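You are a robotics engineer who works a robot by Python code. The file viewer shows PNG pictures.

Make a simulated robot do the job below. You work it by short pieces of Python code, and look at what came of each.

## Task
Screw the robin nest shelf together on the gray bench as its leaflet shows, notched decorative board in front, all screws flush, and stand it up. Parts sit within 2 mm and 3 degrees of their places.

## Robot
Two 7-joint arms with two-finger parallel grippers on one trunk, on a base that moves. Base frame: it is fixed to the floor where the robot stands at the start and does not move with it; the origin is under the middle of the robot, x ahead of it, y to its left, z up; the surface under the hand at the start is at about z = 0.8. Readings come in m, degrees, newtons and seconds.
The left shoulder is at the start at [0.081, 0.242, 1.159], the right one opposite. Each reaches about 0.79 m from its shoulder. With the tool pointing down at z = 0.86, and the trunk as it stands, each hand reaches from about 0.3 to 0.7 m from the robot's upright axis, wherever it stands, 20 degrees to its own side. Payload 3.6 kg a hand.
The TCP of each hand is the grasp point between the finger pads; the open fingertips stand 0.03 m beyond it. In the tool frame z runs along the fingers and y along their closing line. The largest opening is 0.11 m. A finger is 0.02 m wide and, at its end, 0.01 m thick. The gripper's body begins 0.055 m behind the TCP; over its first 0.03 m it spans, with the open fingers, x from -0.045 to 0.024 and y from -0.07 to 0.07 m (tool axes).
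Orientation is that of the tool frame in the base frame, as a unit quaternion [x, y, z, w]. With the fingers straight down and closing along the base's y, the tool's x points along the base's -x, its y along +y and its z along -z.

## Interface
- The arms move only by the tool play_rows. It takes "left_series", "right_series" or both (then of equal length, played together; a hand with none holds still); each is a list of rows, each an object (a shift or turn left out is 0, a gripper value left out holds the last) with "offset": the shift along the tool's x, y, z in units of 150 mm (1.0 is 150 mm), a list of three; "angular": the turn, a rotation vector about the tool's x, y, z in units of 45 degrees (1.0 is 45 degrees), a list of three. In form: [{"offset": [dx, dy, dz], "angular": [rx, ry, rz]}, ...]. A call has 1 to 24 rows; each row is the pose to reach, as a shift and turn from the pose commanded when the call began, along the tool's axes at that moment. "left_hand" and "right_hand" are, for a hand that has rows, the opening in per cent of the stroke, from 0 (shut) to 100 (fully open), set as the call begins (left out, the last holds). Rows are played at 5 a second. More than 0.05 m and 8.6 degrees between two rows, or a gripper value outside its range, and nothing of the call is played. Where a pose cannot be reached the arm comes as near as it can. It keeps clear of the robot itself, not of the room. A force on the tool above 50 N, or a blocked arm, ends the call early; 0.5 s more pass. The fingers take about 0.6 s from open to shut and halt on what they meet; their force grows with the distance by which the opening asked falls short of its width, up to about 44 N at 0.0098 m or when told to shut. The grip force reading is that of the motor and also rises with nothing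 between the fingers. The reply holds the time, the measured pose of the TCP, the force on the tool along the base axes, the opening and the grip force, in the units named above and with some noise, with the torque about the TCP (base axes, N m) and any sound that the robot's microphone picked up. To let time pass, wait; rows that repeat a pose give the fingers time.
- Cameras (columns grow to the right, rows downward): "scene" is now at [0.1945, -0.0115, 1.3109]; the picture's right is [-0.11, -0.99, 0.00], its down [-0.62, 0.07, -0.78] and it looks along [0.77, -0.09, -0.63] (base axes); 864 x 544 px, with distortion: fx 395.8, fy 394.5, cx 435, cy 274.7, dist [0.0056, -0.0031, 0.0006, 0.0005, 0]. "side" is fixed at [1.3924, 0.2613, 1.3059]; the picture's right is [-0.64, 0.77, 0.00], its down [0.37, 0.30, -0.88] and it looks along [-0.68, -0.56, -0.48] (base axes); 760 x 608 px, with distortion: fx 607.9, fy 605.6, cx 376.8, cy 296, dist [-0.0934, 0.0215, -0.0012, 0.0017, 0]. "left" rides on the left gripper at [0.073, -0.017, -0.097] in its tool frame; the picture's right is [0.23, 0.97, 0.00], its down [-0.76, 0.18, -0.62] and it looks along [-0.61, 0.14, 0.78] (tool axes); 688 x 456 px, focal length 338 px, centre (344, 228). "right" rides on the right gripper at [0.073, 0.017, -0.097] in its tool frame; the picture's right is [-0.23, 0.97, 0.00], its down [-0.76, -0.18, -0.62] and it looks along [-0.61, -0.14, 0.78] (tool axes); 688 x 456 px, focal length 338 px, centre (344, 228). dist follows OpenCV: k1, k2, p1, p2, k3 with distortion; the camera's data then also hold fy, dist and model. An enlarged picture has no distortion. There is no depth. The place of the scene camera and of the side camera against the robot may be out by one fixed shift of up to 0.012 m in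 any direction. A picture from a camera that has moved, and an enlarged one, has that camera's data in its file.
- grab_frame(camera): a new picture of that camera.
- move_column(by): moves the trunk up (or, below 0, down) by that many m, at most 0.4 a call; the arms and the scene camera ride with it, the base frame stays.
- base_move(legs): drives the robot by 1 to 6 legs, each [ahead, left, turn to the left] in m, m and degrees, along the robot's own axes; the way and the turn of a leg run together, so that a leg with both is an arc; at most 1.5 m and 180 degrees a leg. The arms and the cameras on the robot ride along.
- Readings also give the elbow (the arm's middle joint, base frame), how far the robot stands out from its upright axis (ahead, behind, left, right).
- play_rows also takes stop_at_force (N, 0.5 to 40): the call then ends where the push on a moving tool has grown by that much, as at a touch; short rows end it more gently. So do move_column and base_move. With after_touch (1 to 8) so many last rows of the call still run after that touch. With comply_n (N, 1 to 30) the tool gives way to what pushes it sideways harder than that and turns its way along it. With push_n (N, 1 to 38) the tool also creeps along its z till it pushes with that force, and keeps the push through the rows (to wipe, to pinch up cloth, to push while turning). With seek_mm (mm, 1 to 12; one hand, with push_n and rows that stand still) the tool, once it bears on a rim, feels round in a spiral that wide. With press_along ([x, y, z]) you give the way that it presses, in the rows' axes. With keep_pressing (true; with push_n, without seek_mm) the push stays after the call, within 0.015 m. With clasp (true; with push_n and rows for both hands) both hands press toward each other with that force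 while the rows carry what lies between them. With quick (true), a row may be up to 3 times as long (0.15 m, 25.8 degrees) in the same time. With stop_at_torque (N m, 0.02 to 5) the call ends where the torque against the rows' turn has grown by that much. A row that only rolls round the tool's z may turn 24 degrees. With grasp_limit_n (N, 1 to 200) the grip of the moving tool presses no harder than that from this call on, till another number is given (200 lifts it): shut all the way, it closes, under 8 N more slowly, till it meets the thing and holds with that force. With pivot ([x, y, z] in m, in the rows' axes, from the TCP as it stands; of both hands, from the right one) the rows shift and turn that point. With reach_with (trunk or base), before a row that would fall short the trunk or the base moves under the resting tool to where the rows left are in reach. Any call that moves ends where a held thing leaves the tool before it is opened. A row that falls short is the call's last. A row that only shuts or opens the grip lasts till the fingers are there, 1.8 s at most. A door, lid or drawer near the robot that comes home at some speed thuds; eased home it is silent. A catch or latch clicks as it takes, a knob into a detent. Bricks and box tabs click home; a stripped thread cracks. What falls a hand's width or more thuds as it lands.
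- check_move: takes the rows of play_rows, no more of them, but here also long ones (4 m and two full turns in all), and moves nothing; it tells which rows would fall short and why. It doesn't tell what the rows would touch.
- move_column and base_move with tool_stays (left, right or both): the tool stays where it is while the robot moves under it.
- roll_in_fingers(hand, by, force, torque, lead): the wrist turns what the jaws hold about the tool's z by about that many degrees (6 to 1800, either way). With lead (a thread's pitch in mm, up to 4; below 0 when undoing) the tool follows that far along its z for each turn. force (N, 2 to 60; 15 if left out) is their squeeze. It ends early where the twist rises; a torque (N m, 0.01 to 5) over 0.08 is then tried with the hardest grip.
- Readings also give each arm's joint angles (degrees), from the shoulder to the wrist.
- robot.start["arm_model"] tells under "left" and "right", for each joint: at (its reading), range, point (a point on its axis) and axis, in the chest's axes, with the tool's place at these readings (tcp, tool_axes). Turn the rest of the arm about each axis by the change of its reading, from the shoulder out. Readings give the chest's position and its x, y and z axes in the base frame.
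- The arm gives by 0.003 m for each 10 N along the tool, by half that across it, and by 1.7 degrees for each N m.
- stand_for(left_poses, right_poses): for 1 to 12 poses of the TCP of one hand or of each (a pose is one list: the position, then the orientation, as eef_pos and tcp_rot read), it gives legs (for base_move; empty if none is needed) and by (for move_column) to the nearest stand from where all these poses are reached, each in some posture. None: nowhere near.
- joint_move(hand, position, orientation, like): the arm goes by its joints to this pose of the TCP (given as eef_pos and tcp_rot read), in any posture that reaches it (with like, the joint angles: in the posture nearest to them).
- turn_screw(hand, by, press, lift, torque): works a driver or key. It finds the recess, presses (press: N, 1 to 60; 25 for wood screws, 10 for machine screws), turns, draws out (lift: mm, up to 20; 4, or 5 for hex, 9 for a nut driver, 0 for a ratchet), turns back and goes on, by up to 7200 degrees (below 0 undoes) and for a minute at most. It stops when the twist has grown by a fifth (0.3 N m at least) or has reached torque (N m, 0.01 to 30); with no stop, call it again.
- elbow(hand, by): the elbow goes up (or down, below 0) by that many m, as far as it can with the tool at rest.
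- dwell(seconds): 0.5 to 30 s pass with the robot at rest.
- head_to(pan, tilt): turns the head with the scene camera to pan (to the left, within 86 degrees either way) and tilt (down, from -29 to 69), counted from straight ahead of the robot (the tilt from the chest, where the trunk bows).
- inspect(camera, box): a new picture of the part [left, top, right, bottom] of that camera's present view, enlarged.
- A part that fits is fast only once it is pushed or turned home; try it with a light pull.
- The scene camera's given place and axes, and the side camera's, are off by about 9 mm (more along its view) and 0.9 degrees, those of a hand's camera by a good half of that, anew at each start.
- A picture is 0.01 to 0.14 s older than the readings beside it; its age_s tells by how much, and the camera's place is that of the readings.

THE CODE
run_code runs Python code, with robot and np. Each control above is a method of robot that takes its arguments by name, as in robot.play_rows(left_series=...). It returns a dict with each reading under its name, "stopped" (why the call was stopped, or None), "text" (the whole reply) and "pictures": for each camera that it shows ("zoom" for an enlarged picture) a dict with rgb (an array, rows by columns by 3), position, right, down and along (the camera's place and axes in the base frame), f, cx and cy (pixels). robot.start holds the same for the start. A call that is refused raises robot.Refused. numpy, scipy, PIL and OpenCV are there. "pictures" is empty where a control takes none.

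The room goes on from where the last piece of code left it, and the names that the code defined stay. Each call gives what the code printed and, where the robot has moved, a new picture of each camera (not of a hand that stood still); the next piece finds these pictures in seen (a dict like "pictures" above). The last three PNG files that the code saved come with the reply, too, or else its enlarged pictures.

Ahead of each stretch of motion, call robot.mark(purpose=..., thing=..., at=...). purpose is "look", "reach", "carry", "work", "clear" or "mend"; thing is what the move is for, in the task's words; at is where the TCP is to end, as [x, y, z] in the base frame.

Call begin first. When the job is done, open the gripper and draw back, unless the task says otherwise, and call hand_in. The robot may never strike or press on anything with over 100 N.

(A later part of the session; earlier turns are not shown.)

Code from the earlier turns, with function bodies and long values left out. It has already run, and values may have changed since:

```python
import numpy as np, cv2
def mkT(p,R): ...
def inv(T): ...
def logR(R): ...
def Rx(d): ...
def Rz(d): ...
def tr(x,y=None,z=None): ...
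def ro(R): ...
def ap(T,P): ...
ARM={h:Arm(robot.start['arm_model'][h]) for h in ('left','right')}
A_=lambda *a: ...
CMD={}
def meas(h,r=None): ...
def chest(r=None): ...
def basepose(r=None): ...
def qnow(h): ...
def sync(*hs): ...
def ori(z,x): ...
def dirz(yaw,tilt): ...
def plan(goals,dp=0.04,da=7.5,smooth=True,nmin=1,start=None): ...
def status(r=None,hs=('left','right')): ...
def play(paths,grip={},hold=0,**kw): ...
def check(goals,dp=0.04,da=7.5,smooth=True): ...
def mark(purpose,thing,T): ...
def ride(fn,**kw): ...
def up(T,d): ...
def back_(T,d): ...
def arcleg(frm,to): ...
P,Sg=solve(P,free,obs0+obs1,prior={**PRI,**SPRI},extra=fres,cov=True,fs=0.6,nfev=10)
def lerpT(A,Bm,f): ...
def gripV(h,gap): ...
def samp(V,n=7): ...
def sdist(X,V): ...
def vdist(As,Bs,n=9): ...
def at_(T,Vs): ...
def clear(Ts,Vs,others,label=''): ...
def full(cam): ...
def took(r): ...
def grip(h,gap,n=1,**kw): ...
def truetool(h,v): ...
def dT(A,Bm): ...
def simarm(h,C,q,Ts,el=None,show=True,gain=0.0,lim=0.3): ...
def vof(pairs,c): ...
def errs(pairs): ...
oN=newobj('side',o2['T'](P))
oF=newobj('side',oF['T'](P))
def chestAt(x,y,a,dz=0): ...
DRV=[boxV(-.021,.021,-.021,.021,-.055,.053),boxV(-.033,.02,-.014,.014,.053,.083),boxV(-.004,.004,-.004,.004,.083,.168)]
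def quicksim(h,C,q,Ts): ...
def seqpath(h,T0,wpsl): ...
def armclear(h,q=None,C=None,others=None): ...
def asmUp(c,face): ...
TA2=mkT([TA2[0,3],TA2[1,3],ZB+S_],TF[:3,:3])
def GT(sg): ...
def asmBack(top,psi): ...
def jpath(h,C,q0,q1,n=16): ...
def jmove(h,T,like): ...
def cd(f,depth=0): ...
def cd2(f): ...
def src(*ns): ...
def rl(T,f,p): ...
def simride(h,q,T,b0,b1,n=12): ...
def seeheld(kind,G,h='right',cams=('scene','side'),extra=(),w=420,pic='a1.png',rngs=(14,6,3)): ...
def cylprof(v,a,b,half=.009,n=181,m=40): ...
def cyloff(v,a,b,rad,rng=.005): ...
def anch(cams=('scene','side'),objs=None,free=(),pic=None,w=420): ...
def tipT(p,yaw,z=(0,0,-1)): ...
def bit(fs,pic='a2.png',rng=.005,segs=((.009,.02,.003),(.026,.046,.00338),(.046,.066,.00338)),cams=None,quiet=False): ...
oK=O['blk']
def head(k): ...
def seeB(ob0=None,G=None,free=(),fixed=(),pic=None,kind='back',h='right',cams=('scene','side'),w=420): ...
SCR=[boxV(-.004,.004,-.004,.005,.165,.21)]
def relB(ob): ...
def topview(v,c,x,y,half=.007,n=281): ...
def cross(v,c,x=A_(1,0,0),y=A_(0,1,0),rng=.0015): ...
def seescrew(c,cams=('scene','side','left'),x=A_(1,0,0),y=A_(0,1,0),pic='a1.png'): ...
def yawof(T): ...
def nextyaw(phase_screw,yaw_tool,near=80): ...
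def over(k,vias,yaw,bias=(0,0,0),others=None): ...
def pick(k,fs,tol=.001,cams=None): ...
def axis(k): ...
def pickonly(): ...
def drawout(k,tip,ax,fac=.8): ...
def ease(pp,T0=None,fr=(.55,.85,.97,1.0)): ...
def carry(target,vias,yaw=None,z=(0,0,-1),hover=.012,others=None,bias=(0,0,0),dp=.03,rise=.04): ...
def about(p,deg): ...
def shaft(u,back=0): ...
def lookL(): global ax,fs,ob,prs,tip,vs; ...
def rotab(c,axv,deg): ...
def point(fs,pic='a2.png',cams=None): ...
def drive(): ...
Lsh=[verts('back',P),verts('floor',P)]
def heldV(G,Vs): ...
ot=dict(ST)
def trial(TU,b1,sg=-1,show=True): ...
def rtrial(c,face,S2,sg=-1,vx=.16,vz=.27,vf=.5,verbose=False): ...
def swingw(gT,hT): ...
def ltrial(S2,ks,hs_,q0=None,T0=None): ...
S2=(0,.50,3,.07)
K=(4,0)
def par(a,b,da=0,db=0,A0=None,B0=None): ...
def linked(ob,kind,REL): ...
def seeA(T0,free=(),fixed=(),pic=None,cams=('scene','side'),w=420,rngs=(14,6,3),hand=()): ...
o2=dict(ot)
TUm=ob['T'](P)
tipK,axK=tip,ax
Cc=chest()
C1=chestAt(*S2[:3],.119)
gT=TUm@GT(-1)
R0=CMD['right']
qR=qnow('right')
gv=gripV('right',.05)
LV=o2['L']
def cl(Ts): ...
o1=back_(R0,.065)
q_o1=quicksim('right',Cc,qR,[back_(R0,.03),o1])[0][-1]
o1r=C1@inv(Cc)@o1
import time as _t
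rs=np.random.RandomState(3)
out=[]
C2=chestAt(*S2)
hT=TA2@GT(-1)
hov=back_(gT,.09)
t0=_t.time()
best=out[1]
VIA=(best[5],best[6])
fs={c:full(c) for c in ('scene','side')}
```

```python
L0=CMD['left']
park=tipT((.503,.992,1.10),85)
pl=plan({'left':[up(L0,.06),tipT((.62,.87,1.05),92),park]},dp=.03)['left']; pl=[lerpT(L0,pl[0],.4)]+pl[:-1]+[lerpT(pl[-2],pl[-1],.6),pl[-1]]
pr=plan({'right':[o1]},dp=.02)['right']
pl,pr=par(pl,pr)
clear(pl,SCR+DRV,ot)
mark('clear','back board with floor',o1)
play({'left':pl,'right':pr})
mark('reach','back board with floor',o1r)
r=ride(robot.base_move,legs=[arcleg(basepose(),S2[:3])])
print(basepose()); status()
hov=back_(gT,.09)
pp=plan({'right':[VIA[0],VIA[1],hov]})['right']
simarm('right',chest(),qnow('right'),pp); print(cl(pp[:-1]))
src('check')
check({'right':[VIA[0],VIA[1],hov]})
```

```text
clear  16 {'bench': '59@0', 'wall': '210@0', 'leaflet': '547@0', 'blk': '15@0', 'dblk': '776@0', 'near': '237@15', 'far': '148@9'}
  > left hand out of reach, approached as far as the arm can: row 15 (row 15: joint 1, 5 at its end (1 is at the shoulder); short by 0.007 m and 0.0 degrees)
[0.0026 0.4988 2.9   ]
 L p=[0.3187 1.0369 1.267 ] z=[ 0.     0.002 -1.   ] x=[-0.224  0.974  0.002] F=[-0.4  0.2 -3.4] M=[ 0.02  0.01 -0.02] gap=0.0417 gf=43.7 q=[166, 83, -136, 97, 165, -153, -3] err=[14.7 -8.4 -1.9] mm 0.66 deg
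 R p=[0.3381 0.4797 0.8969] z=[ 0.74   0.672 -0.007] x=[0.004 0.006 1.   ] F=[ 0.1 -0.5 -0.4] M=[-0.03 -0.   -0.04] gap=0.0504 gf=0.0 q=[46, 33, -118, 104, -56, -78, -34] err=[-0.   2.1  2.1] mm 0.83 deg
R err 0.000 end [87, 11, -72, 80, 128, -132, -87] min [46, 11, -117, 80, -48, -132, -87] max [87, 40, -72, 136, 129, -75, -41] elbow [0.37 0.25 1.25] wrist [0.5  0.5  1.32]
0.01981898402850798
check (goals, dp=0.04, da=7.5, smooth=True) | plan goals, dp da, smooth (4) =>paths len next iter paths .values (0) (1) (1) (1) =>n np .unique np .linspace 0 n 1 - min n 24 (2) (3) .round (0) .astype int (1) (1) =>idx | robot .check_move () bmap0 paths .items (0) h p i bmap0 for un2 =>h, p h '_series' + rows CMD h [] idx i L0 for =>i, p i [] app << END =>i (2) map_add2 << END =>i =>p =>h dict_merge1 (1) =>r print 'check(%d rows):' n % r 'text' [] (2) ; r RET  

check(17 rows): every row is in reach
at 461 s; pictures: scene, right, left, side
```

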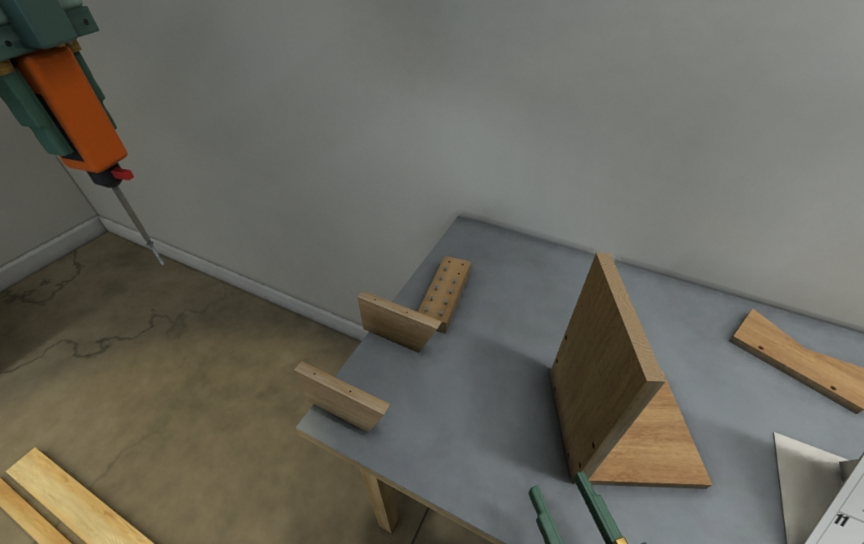

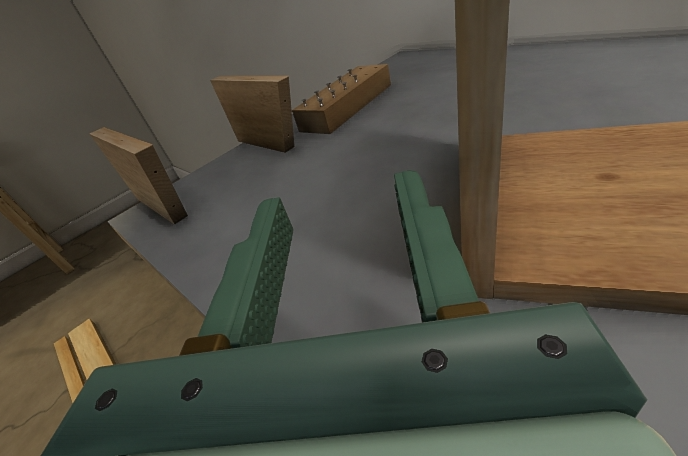

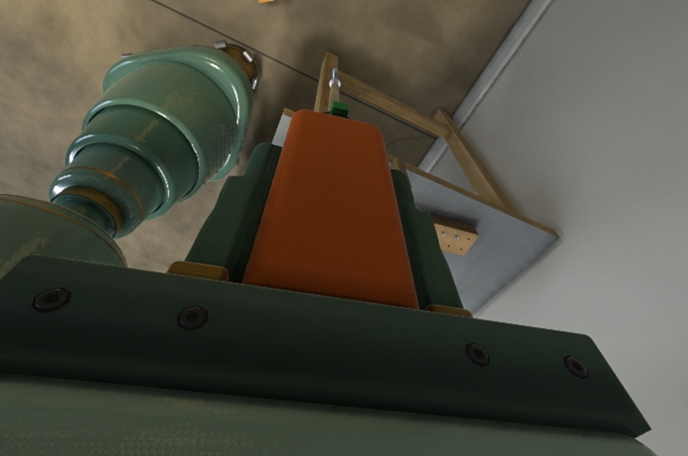

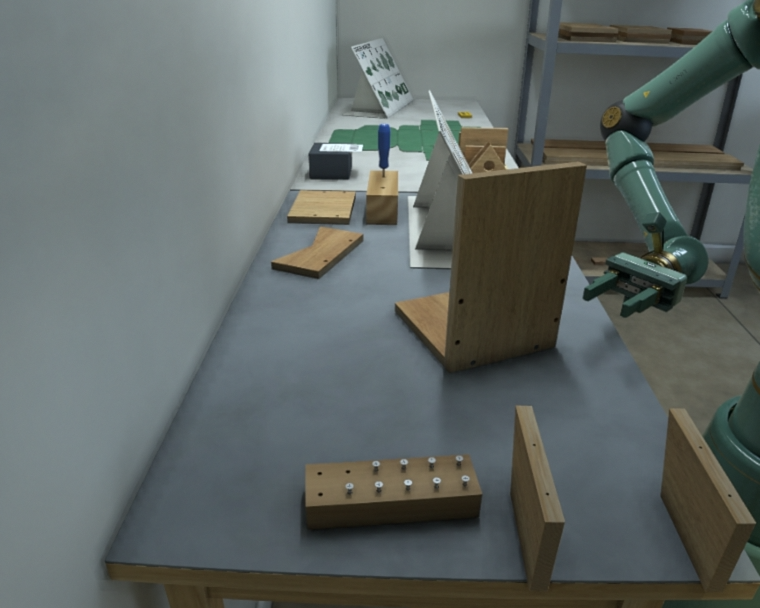

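```python
sync('left'); L0=CMD['left']
gL=tipT((.30,1.02,1.01),95)
pl=plan({'left':[gL]},dp=.015)['left']
simarm('left',chest(),qnow('left'),pl)
check({'left':[gL]})
pr=ease(plan({'right':[VIA[0],VIA[1],hov]})['right'],fr=(.6,.9,1))
pl,pr=par(pl,pr)
mark('reach','back board with floor',gT)
play({'left':pl,'right':pr}); status()
ob,fs,prs=seeA(TUm,fixed=[oK],hand=['right'],pic='a1.png',w=380); TUm=ob['T'](P); errs(prs)
```

```text
L err 0.009 end [139, 94, -116, 111, 147, -140, -17] min [139, 85, -130, 99, 147, -154, -17] max [160, 94, -116, 111, 162, -140, -2] elbow [0.03 1.06 1.27] wrist [0.3  1.02 1.37]
check(3 rows): every row is in reach
 L p=[0.3014 1.0182 1.1784] z=[ 0.003 -0.003 -1.   ] x=[-0.086  0.996 -0.003] F=[ 0.5  0.9 -2.8] M=[ 0.03 -0.01  0.03] gap=0.0417 gf=43.7 q=[143, 95, -120, 110, 148, -140, -16] err=[1.5 0.4 0.4] mm 0.26 deg
 R p=[0.496  0.5003 1.1301] z=[-0.009  0.011 -1.   ] x=[ 0.904  0.428 -0.003] F=[-0.7  0.2  0.2] M=[ 0.02 -0.    0.01] gap=0.0504 gf=0.1 q=[88, 11, -74, 80, 128, -130, -89] err=[0.1 1.4 2. ] mm 0.83 deg
sc:382/0.12 sc:224/0.29 sc:370/0.12 sc:422/0.16 sc:404/0.22 si:401/0.18 si:438/0.28 si:247/0.09 si:363/0.19 si:319/0.25 ri:264/0.13 ri:202/0.15 ri:198/0.29
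  shot83_scene [ 0.3  0.4 -0.9  0.2 -0.5 -0. ] +- [0.1 0.1 0.1 0.2 0.2 0.1]
  shot84_right [-0.9 -1.3 -1.3  1.3 -0.3 -1.1] +- [0.1 0.2 0.1 0.5 0.2 0.1]
  back_41 [ 0.   -0.01  0.03  0.21  0.25 -0.2 ] +- [0.03 0.05 0.04 0.21 0.23 0.24]
R true-cmd dp [1.2  2.36 2.03] mm, dr [0.48 0.52 0.37] deg | true-read dp [1.07 0.98 0.02] mm, dr [-0.11  0.04  0.03] deg
at 465 s; pictures: scene, right, left, side, a1.png
```

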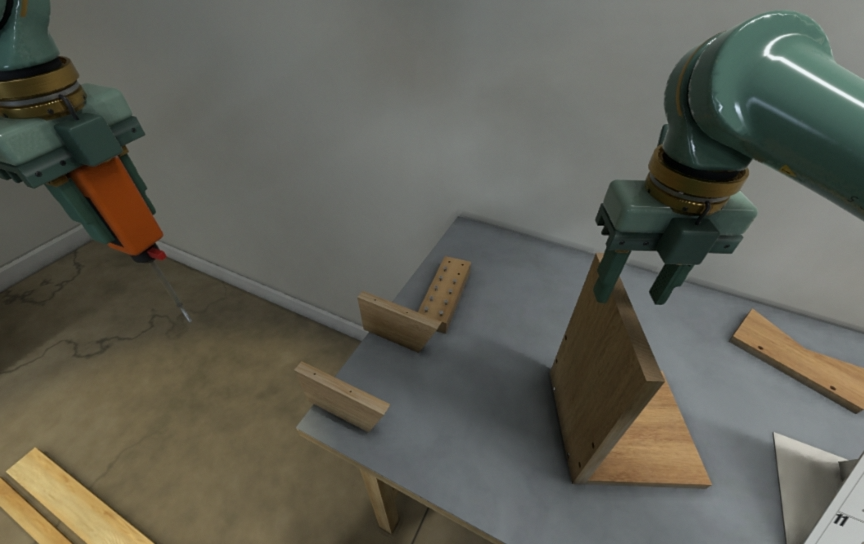

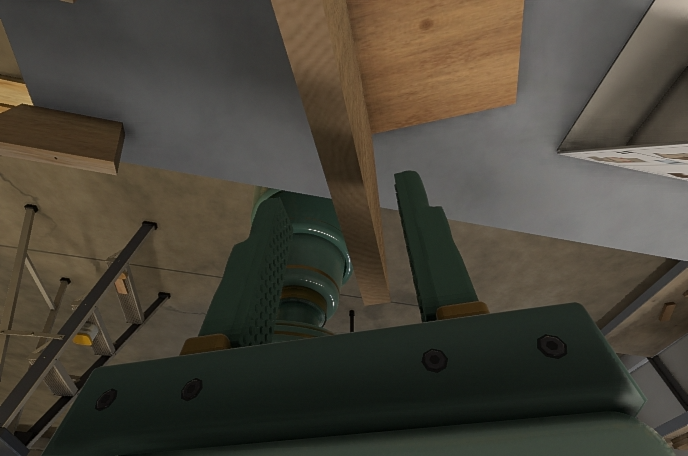

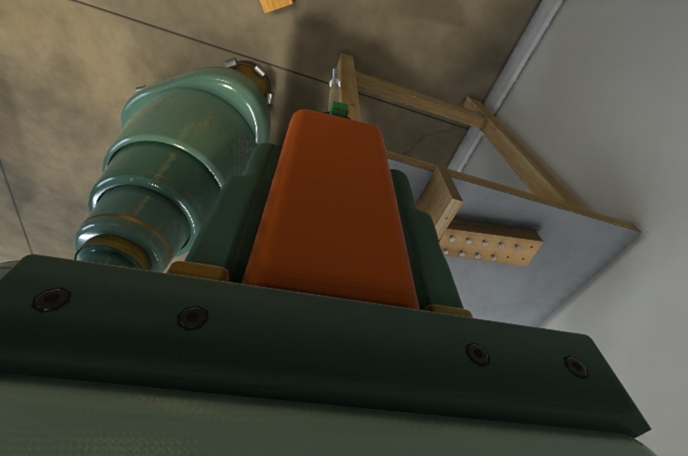

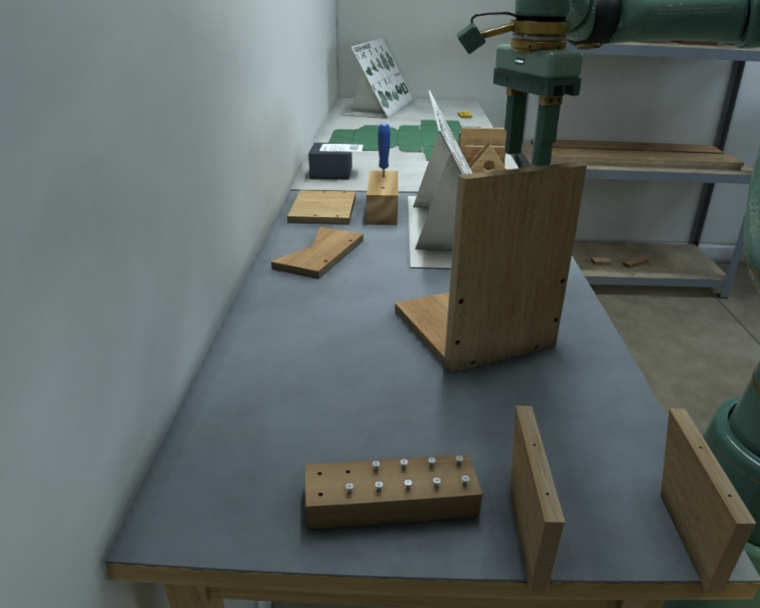

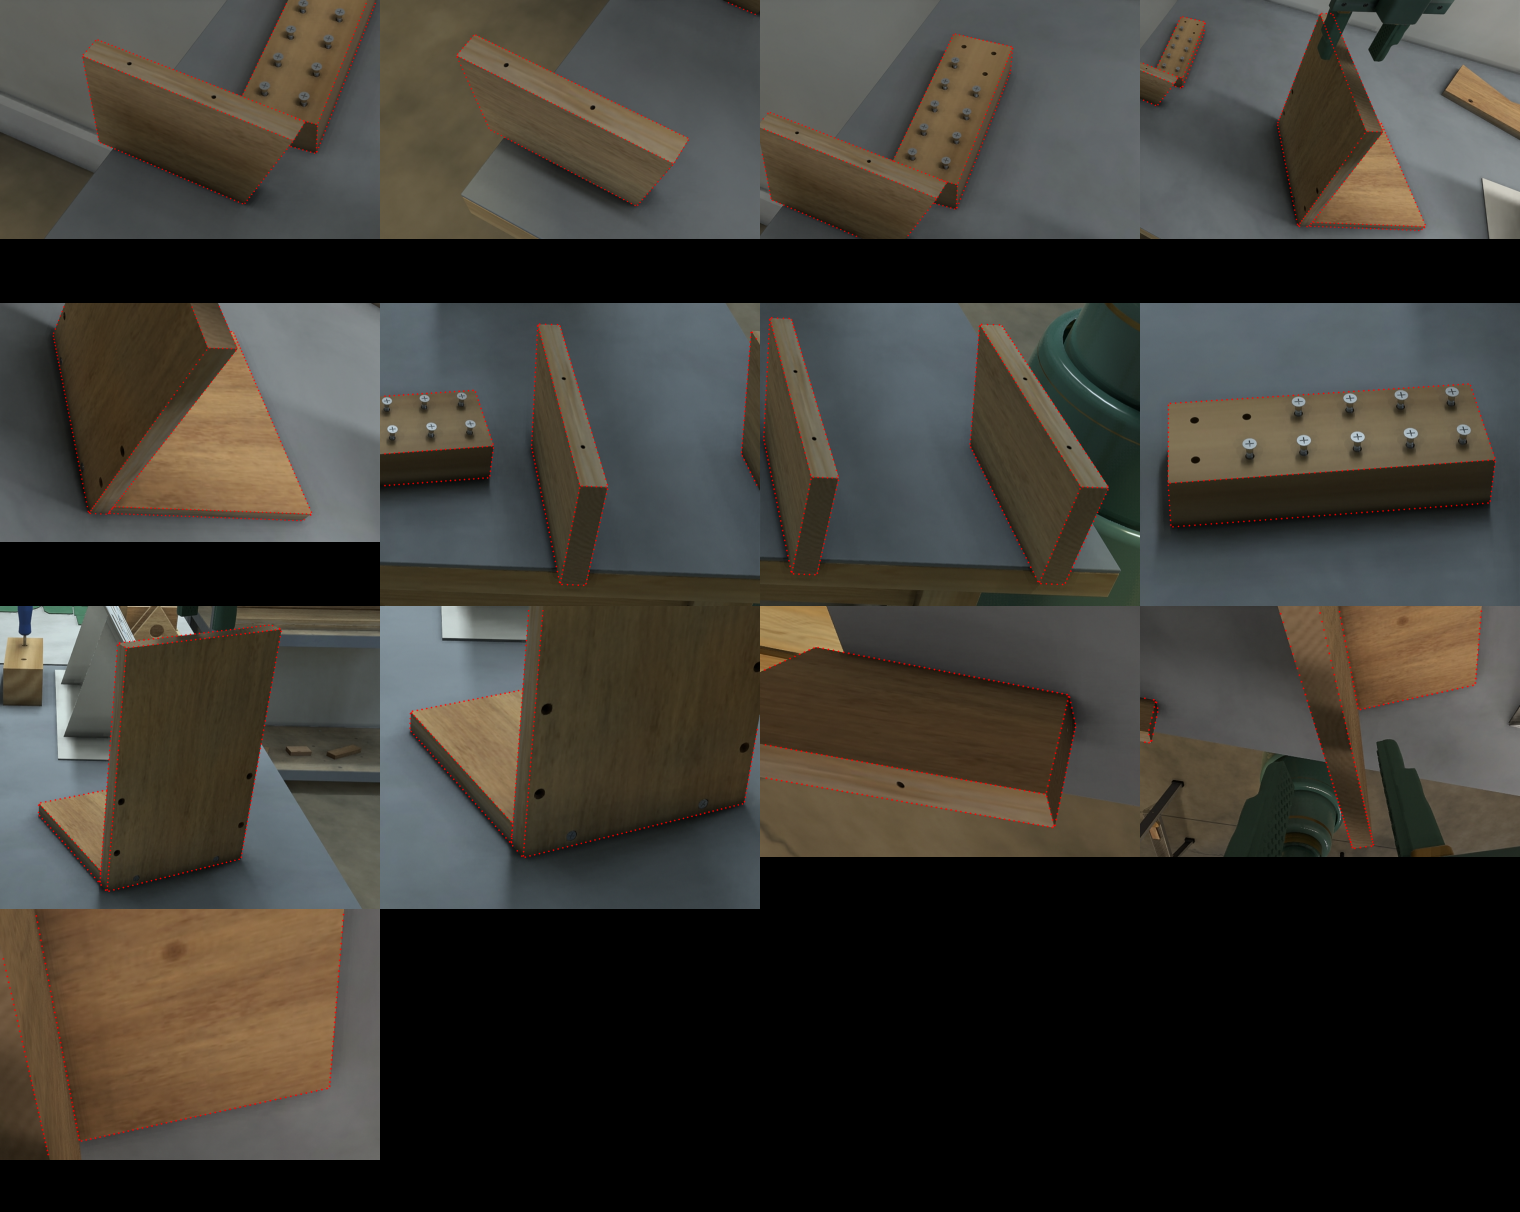

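```python
CMD['right']=truetool('right',vof(prs,'right'))
gT=TUm@GT(-1)
mark('reach','back board with floor',gT)
r=ride(robot.move_column,by=-.049); status()
print(dT(chest(),chestAt(*basepose(),.07)))
ob,fs,prs=seeA(TUm,fixed=[oK],hand=['right']); errs(prs)
CMD['right']=truetool('right',vof(prs,'right'))
print(dT(CMD['right'],gT))
```

```text
L p=[0.2989 1.0191 1.129 ] z=[ 0.003 -0.003 -1.   ] x=[-0.086  0.996 -0.003] F=[ 1.1 -0.4 -3.2] M=[ 0.04 -0.    0.  ] gap=0.0417 gf=44.2 q=[74, 98, -55, 113, 143, -126, -27] err=[1.5 0.4 0.4] mm 0.26 deg
 R p=[0.4958 0.4976 1.0811] z=[-0.004  0.012 -1.   ] x=[0.906 0.424 0.001] F=[-0.6  0.1  0.4] M=[-0.02  0.    0.04] gap=0.0504 gf=0.1 q=[94, 14, -80, 83, 129, -122, -91] err=[-1.1 -1.  -0. ] mm 0.12 deg
dp [-5.94  2.02  5.7 ] mm, dr [ 0.01 -0.6  -0.  ] deg
sc:386/0.14 sc:226/0.30 sc:359/0.12 sc:405/0.12 sc:388/0.26 si:400/0.17 si:447/0.30 si:248/0.09 si:355/0.16 si:329/0.22 ri:51/0.07 ri:244/0.21 ri:224/0.21 ri:182/0.22
  shot85_scene [ 0.2  0.5 -0.8  0.3 -0.3 -0.1] +- [0.1 0.1 0.1 0.2 0.2 0.1]
  shot86_right [-1.5 -0.9 -1.   1.6  0.7 -0.8] +- [0.1 0.1 0.1 0.4 0.2 0.1]
  back_42 [-0.02  0.02 -0.01 -0.11 -0.09  0.1 ] +- [0.03 0.04 0.04 0.21 0.22 0.23]
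R true-cmd dp [0.73 0.4  0.95] mm, dr [-0.03 -0.01  0.13] deg | true-read dp [1.8  1.38 0.97] mm, dr [-0.14  0.02  0.16] deg
dp [ 1.79  0.05 43.95] mm, dr [0.48 0.24 0.28] deg
at 466 s; pictures: scene, right, left, side, 1020_zoom.png, 1021_zoom.png, 1022_zoom.png
```

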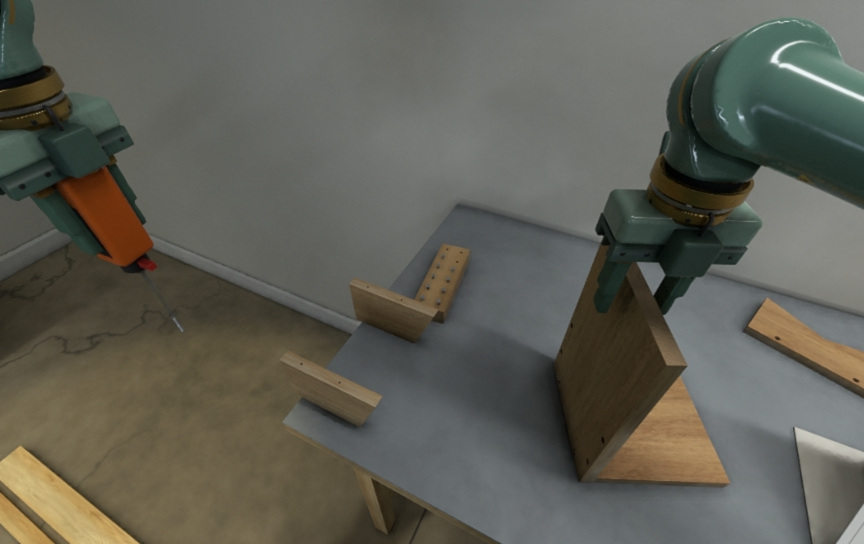

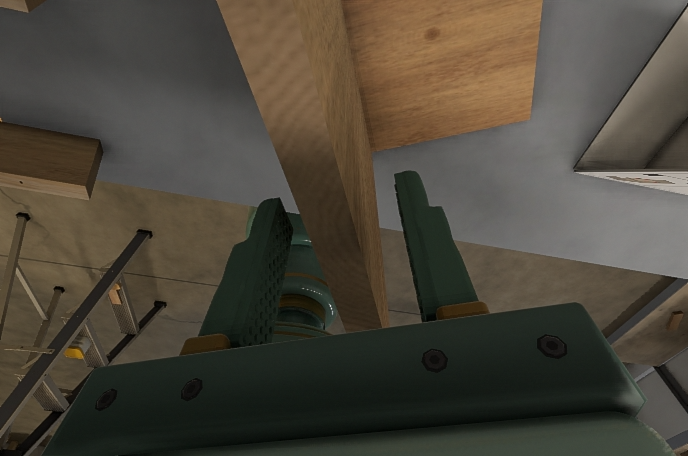

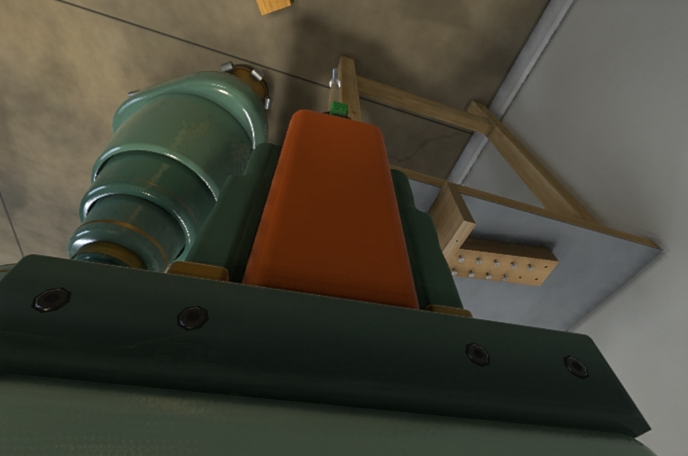

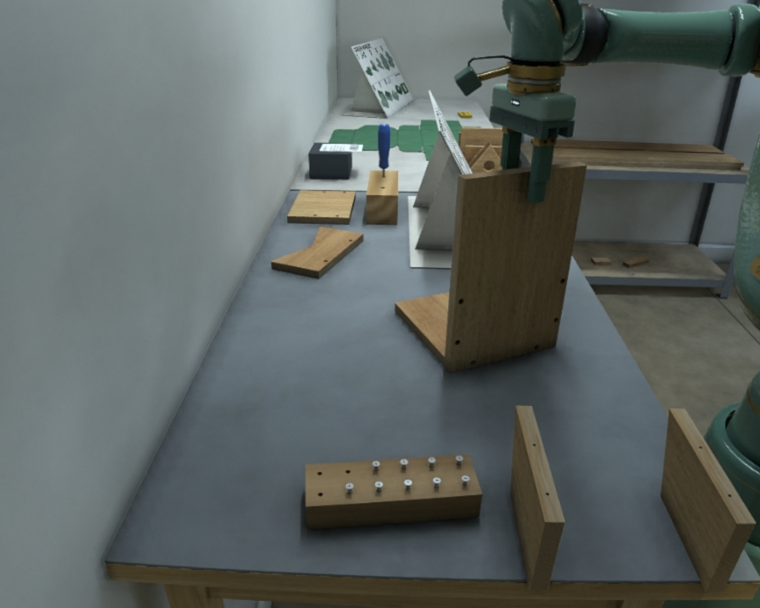

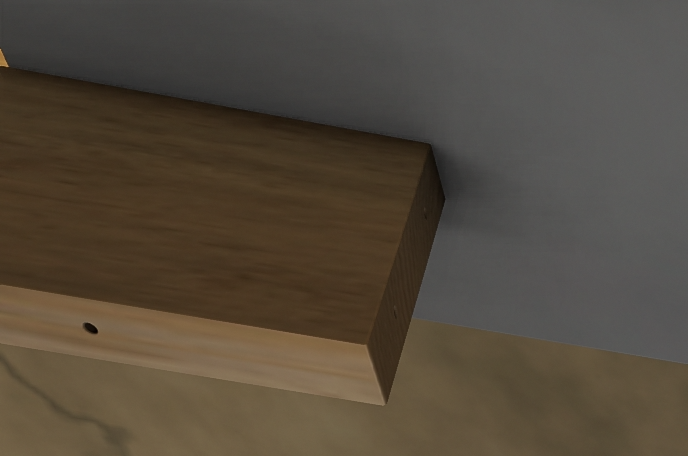

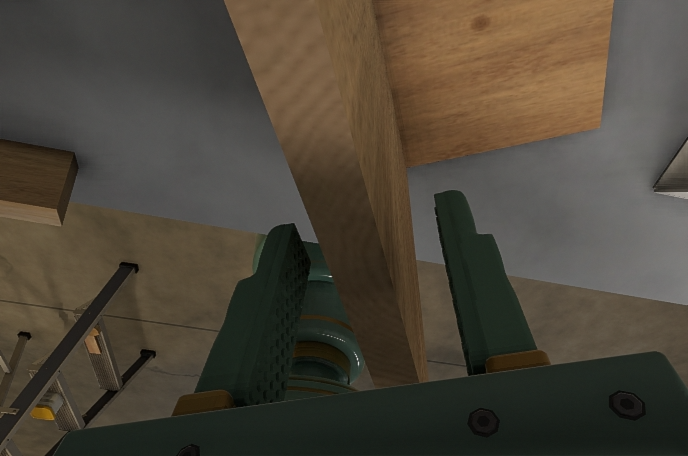

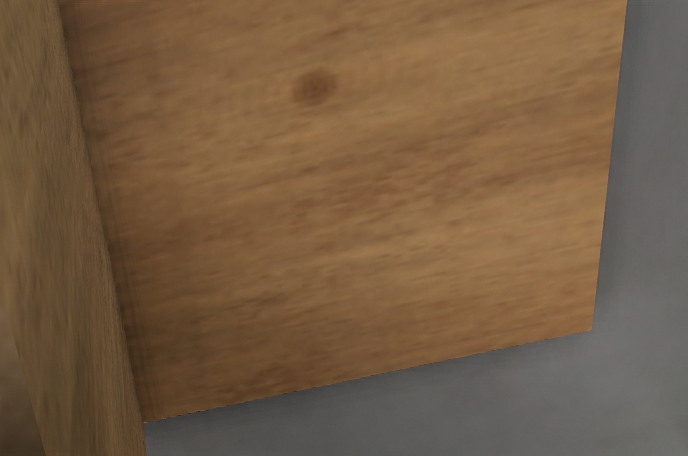

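```python
gT=TUm@GT(-1)
play({'right':ease(plan({'right':[gT]},dp=.02)['right'],fr=(.6,.9,1))})
grip('right',0); status(hs=['right'])
ob,fs,prs=seeA(TUm,fixed=[oK],hand=['right']); errs(prs); TUm=ob['T'](P)
GA=inv(TUm)@CMD['right']; print(dT(GA,GT(-1)))
hT=TA2@GA; R0=CMD['right']; hv=heldV(GA,Lsh)
def swing(p1,p2,p3,p4):
    m1=lerpT(R0,hT,.42); m1[:3,3]=p1
    m2=lerpT(R0,hT,.8); m2[:3,3]=p2
    m3=hT.copy(); m3[:3,3]=p3
    return [up(R0,.035),m1,m2,m3,tr(p4)@hT]
w=swing((.48,.50,1.135),(.45,.52,1.165),(.435,.59,1.13),(0,.02,.215))
pp=plan({'right':w},dp=.03,da=6)['right']
clear(pp[2:],hv,ot,'L'); print([round(1e3*vdist(at_(T,hv),ot['bench']+ot['near']+ot['far']+ot['blk'],5)) for T in pp])
q,_=simarm('right',chest(),qnow('right'),pp); q,_=simarm('right',chest(),q,plan({'right':[tr(0,.012,.01)@hT,hT]},start={'right':pp[-1]})['right'])
check({'right':w+[tr(0,.012,.01)@hT,hT]})
```

```text
> left_mean force: [-0.12, 0.06, -2.83]
  > right_mean force: [-0.71, -0.07, 0.4]
 R p=[0.4951 0.4987 1.036 ] z=[ 0.002  0.001 -1.   ] x=[0.909 0.417 0.002] F=[-1.1 -2.1  0.3] M=[-0.29  0.12 -0.13] gap=0.0174 gf=43.7 q=[88, 14, -81, 84, 122, -119, -92] err=[-0.7 -0.3 -2.1] mm 0.37 deg
sc:393/0.15 sc:224/0.29 sc:366/0.13 sc:394/0.12 sc:388/0.23 si:401/0.17 si:446/0.29 si:247/0.10 si:334/0.15 si:331/0.23 ri:200/0.22 ri:187/0.21 ri:221/0.52
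  shot87_scene [ 0.3  0.5 -0.9  0.3 -0.4 -0.1] +- [0.1 0.1 0.1 0.2 0.2 0.1]
  shot88_right [-1.8 -1.4 -1.2 -0.6  0.7 -0.6] +- [0.1 0.2 0.1 0.6 0.3 0.2]
  back_43 [ 0.06  0.76  0.   -0.09 -0.13 -4.27] +- [0.03 0.05 0.04 0.22 0.23 0.26]
R true-cmd dp [ 0.65  0.65 -0.48] mm, dr [-0.01 -0.01 -0.26] deg | true-read dp [1.37 0.92 1.64] mm, dr [-0.02  0.11  0.09] deg
dp [ 0.36  0.68 -0.  ] mm, dr [-0.01 -0.    0.24] deg
clear L 19 {'bench': '22@3', 'wall': '297@0', 'leaflet': '132@0', 'blk': '98@12', 'dblk': '404@0', 'near': '32@12', 'far': '39@11'}
[28, 32, 28, 25, 22, 22, 24, 29, 37, 49, 63, 71, 63, 41, 32, 39, 49, 51, 46, 42, 46]
R err 0.000 end [43, 1, -45, 95, 97, -50, -122] min [41, 1, -81, 83, 97, -121, -122] max [93, 30, -38, 109, 129, -50, -91] elbow [0.27 0.29 1.  ] wrist [0.43 0.5  1.12]
R err 0.000 end [25, -9, -29, 64, 114, -68, -168] min [25, -9, -45, 64, 100, -68, -168] max [39, 0, -29, 91, 114, -50, -131] elbow [0.19 0.33 0.95] wrist [0.43 0.48 0.9 ]
check(22 rows): every row is in reach
at 468 s; pictures: scene, right, side, 1039_zoom.png, 1040_zoom.png, 1041_zoom.png
```

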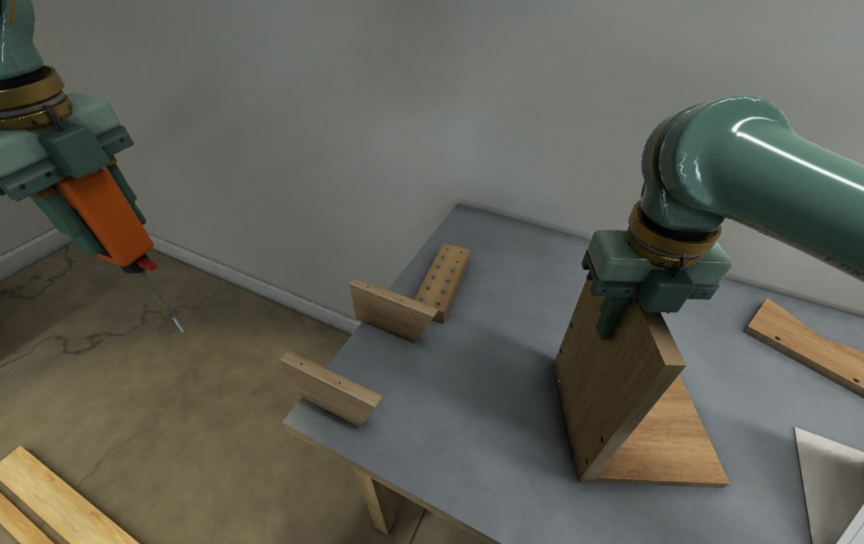

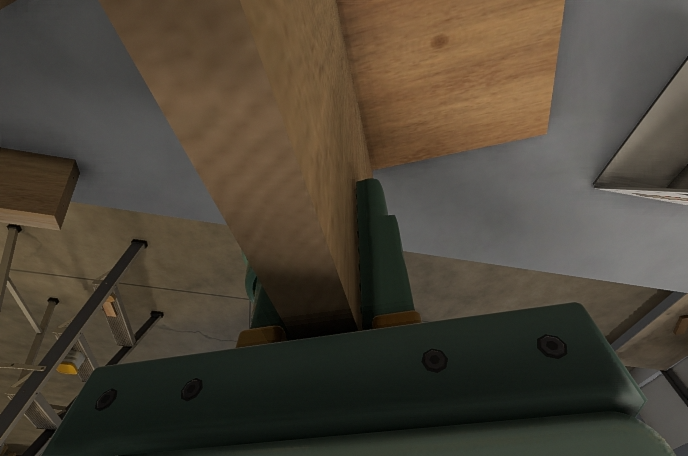

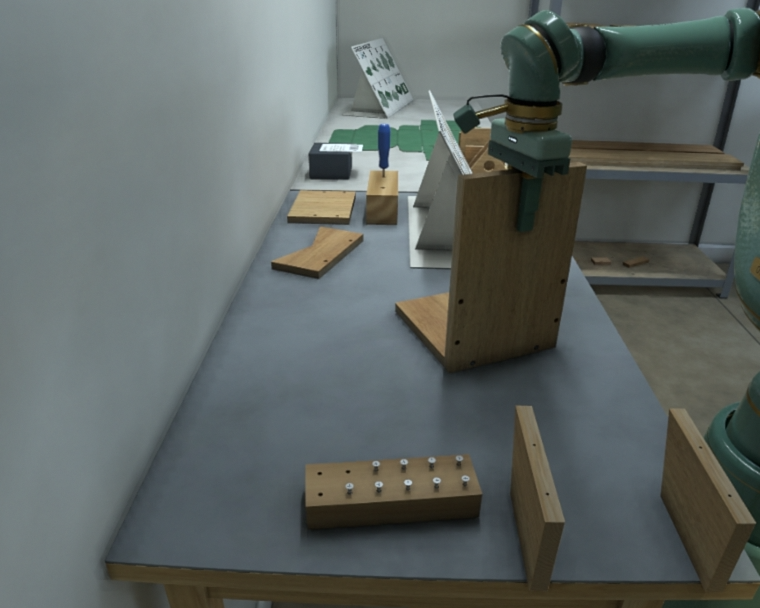

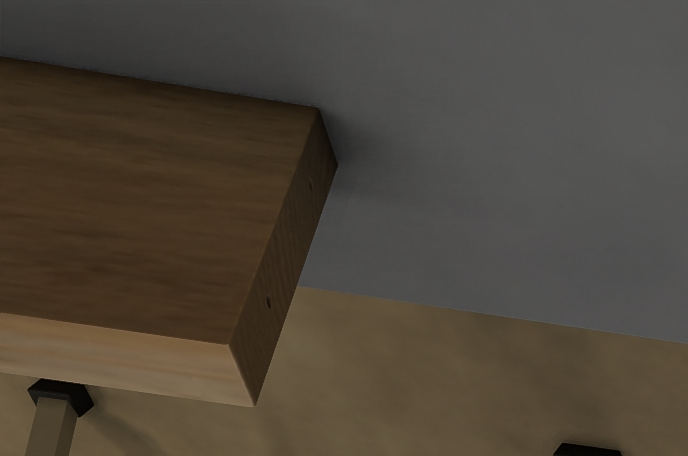

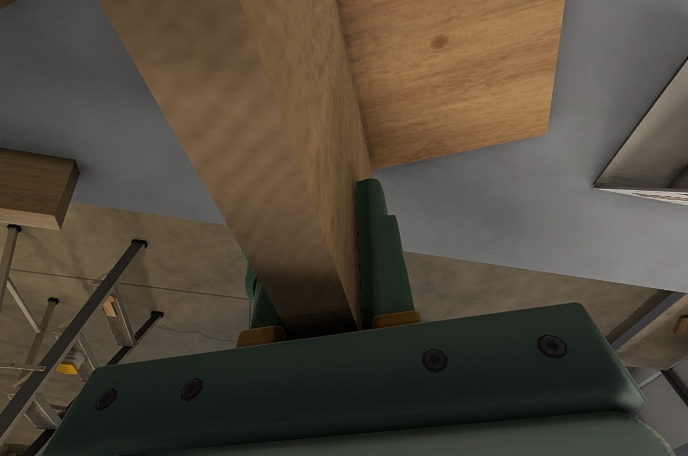

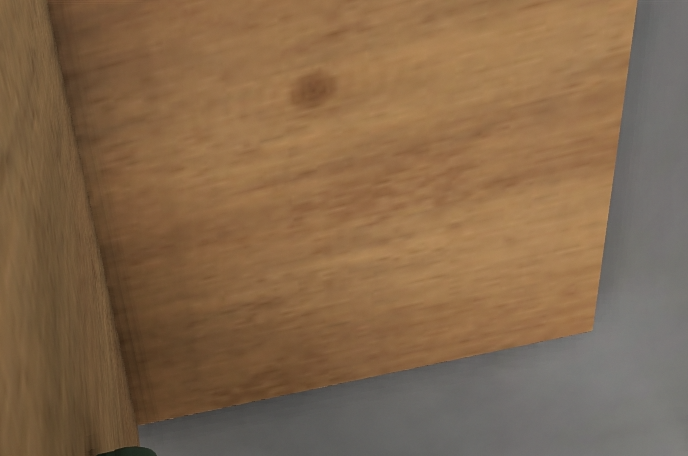

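```python
def sagc(T,deg): return T@ro(Rx(deg))
s1=sagc(hT,1.5); print('tool z with sag comp',s1[:3,2])
if s1[2,2]<0: SAG=-1.5
else: SAG=1.5
hS=sagc(hT,SAG)
m1=lerpT(R0,hT,.42); m1[:3,3]=(.48,.50,1.145)
m2=lerpT(R0,hT,.8); m2[:3,3]=(.45,.52,1.17)
m3=hS.copy(); m3[:3,3]=(.435,.59,1.13)
w=[up(R0,.04),m1,m2,m3,tr(0,.018,.215)@hS,tr(0,.026,.16)@hS,tr(0,.016,.03)@hS]
pp=ease(plan({'right':w},dp=.03,da=6)['right'],fr=(.6,.9,1)); pp=[lerpT(R0,pp[0],.4)]+pp
print([round(1e3*vdist(at_(sagc(T,-SAG if i>12 else 0),hv),ot['bench']+ot['near']+ot['far']+ot['blk'],5)) for i,T in enumerate(pp)])
print(min(vdist(at_(T,hv),at_(meas('left'),gripV('left',.042)+DRV+SCR),5) for T in pp))
mark('carry','back board with floor',hT)
n1=21
play({'right':pp[:n1]}); status(hs=['right'])
ob,fs,prs=seeA(sagc(CMD['right'],-SAG)@inv(GA),fixed=[oK],pic='a1.png',w=380,rngs=(20,8,3))
print('vs TA2',dT(ob['T'](P),TA2),' vs exp',dT(ob['T'](P),sagc(CMD['right'],-SAG)@inv(GA)), len(pp))
```

```text
tool z with sag comp [-0.005   0.9996  0.0263]
[11, 29, 38, 35, 33, 31, 32, 34, 39, 47, 58, 72, 70, 62, 42, 34, 40, 51, 52, 49, 47, 39, 25, 26, 26, 24, 21, 18, 16, 16]
0.053227556305386635
 R p=[0.4319 0.6722 1.1215] z=[0.001 1.    0.02 ] x=[ 1.    -0.001  0.001] F=[ 0.6 -0.1 -6.5] M=[-0.85 -0.02  0.02] gap=0.0174 gf=44.2 q=[43, 5, -45, 99, 99, -49, -121] err=[ 0.9  0.9 -0. ] mm 0.55 deg
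sc:246/0.38 sc:205/0.28 sc:262/0.26 sc:437/0.23 sc:380/0.24 si:445/0.26 si:428/0.45 si:248/0.09 si:375/0.27 si:415/0.26
  shot89_scene [ 0.3  0.6 -0.1  0.1 -0.7  0.6] +- [0.1 0.1 0.1 0.2 0.2 0.2]
  back_44 [ 1.19 -1.69 -0.82 18.26  0.8  -4.19] +- [0.04 0.04 0.03 0.14 0.16 0.19]
vs TA2 dp [  2.3   -3.05 222.33] mm, dr [ 1.05  0.05 -0.24] deg  vs exp dp [ 1.78 -1.56  1.78] mm, dr [ 1.05  0.05 -0.24] deg 30
at 473 s; pictures: scene, right, side, a1.png
```

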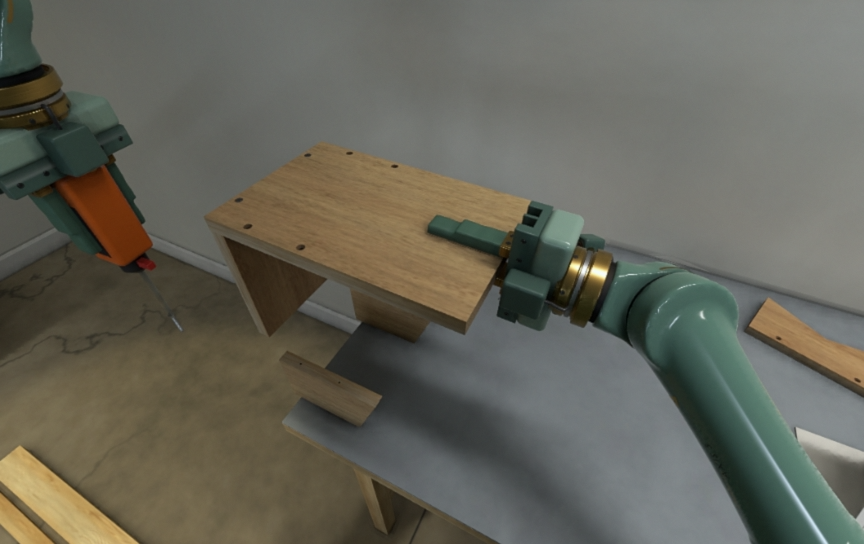

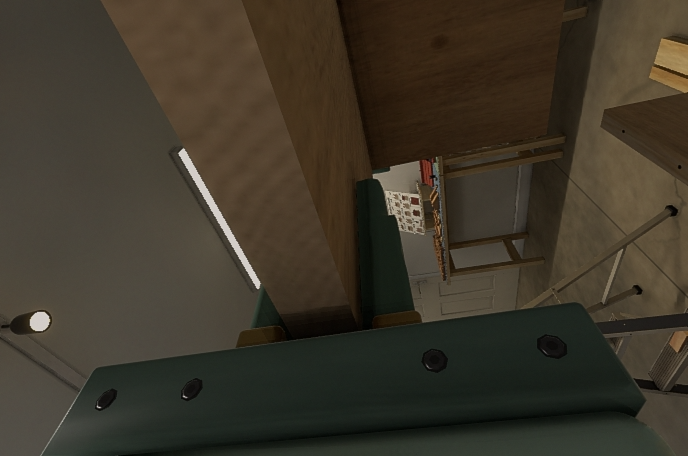

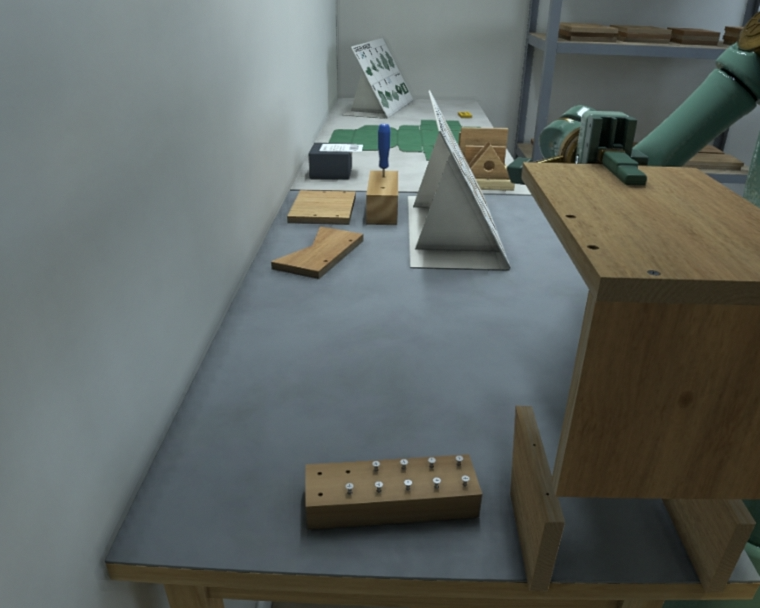

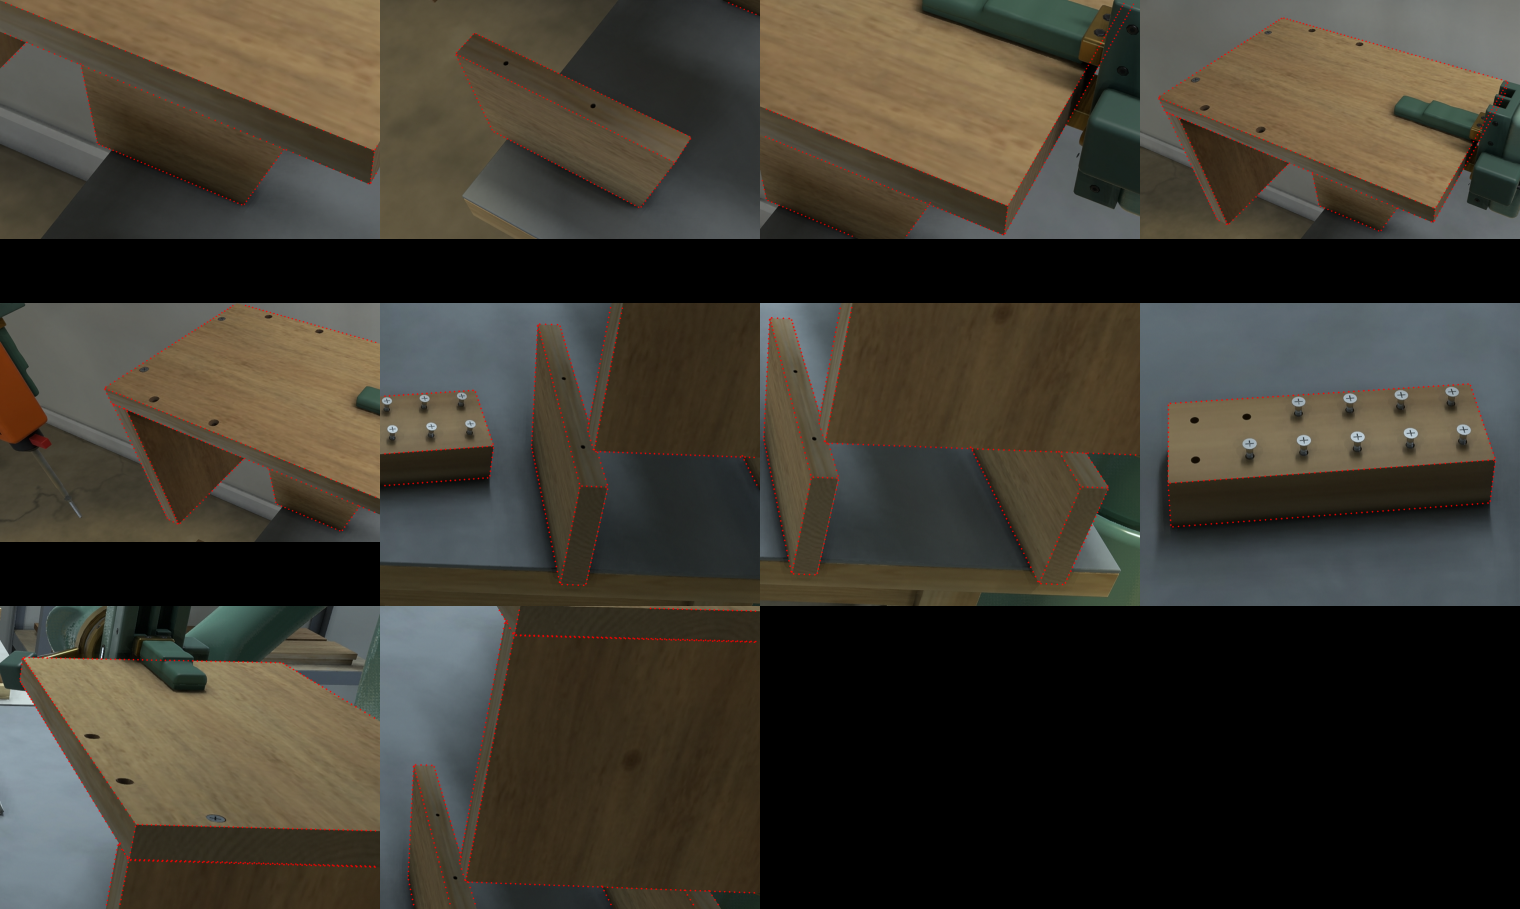

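```python
GA=inv(ob['T'](P))@CMD['right']; hT=TA2@GA; hv=heldV(GA,Lsh)
w=[tr(0,.016,.21)@hT,tr(0,.022,.16)@hT,tr(0,.016,.05)@hT,tr(0,.010,.010)@hT]
pp=ease(plan({'right':w},dp=.03)['right'],fr=(.6,.9,1))
print([round(1e3*vdist(at_(T,hv),ot['bench']+ot['near']+ot['far']+ot['blk'],5)) for T in pp])
play({'right':pp}); status(hs=['right'])
UH=(.1151,.0501); UP=(.0973,.0323)
def relS(ob,sides=None):
    Tb=ob['T'](P); out={}
    for nm,sd,sx in (sides or (('near',oN,1),('far',oF,-1))):
        E=inv(Tb)@sd['T'](P)
        e=[ap(E,A_(0,0,up_))-A_(sx*.0838,0,uh) for uh,up_ in zip(UH,UP)]
        out[nm]=e; print(nm,'pilot-hole (x,y,u) upper',(e[0]*1e3).round(2),'lower',(e[1]*1e3).round(2),'rot',np.degrees(logR(E[:3,:3])).round(2))
    return out
ob,fs,prs=seeA(CMD['right']@inv(GA),fixed=[oK],pic='a1.png',w=380)
print('vs TA2',dT(ob['T'](P),TA2)); relS(ob);
```

```text
[35, 22, 22, 21, 19, 17, 15, 12, 10, 10]
 R p=[0.4315 0.6852 0.914 ] z=[-0.001  1.     0.018] x=[1.    0.    0.007] F=[ 0.6 -0.3 -5.4] M=[-0.84  0.01 -0.02] gap=0.0174 gf=44.3 q=[29, -5, -39, 66, 120, -58, -170] err=[1.8 0.7 0.4] mm 0.75 deg
sc:165/0.10 sc:383/0.31 sc:222/0.14 sc:502/0.12 sc:403/0.14 si:554/0.20 si:519/0.25 si:245/0.09 si:515/0.20 si:457/0.32
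  shot90_scene [-0.2  0.9 -0.8  1.2  0.1  0.2] +- [0.1 0.2 0.1 0.2 0.2 0.2]
  back_45 [ 1.61  0.2   3.31 16.96 -5.02 -2.58] +- [0.02 0.02 0.03 0.2  0.2  0.14]
vs TA2 dp [ 2.02 10.33 15.72] mm, dr [ 0.97 -0.29 -0.15] deg
near pilot-hole (x,y,u) upper [ 1.56 13.33 10.55] lower [ 1.87 14.44 10.56] rot [ 0.98 -0.27 -0.26]
far pilot-hole (x,y,u) upper [ 1.78 14.1   9.75] lower [ 1.97 15.19  9.76] rot [ 0.96 -0.17 -0.27]
at 476 s; pictures: scene, right, side, a1.png
```

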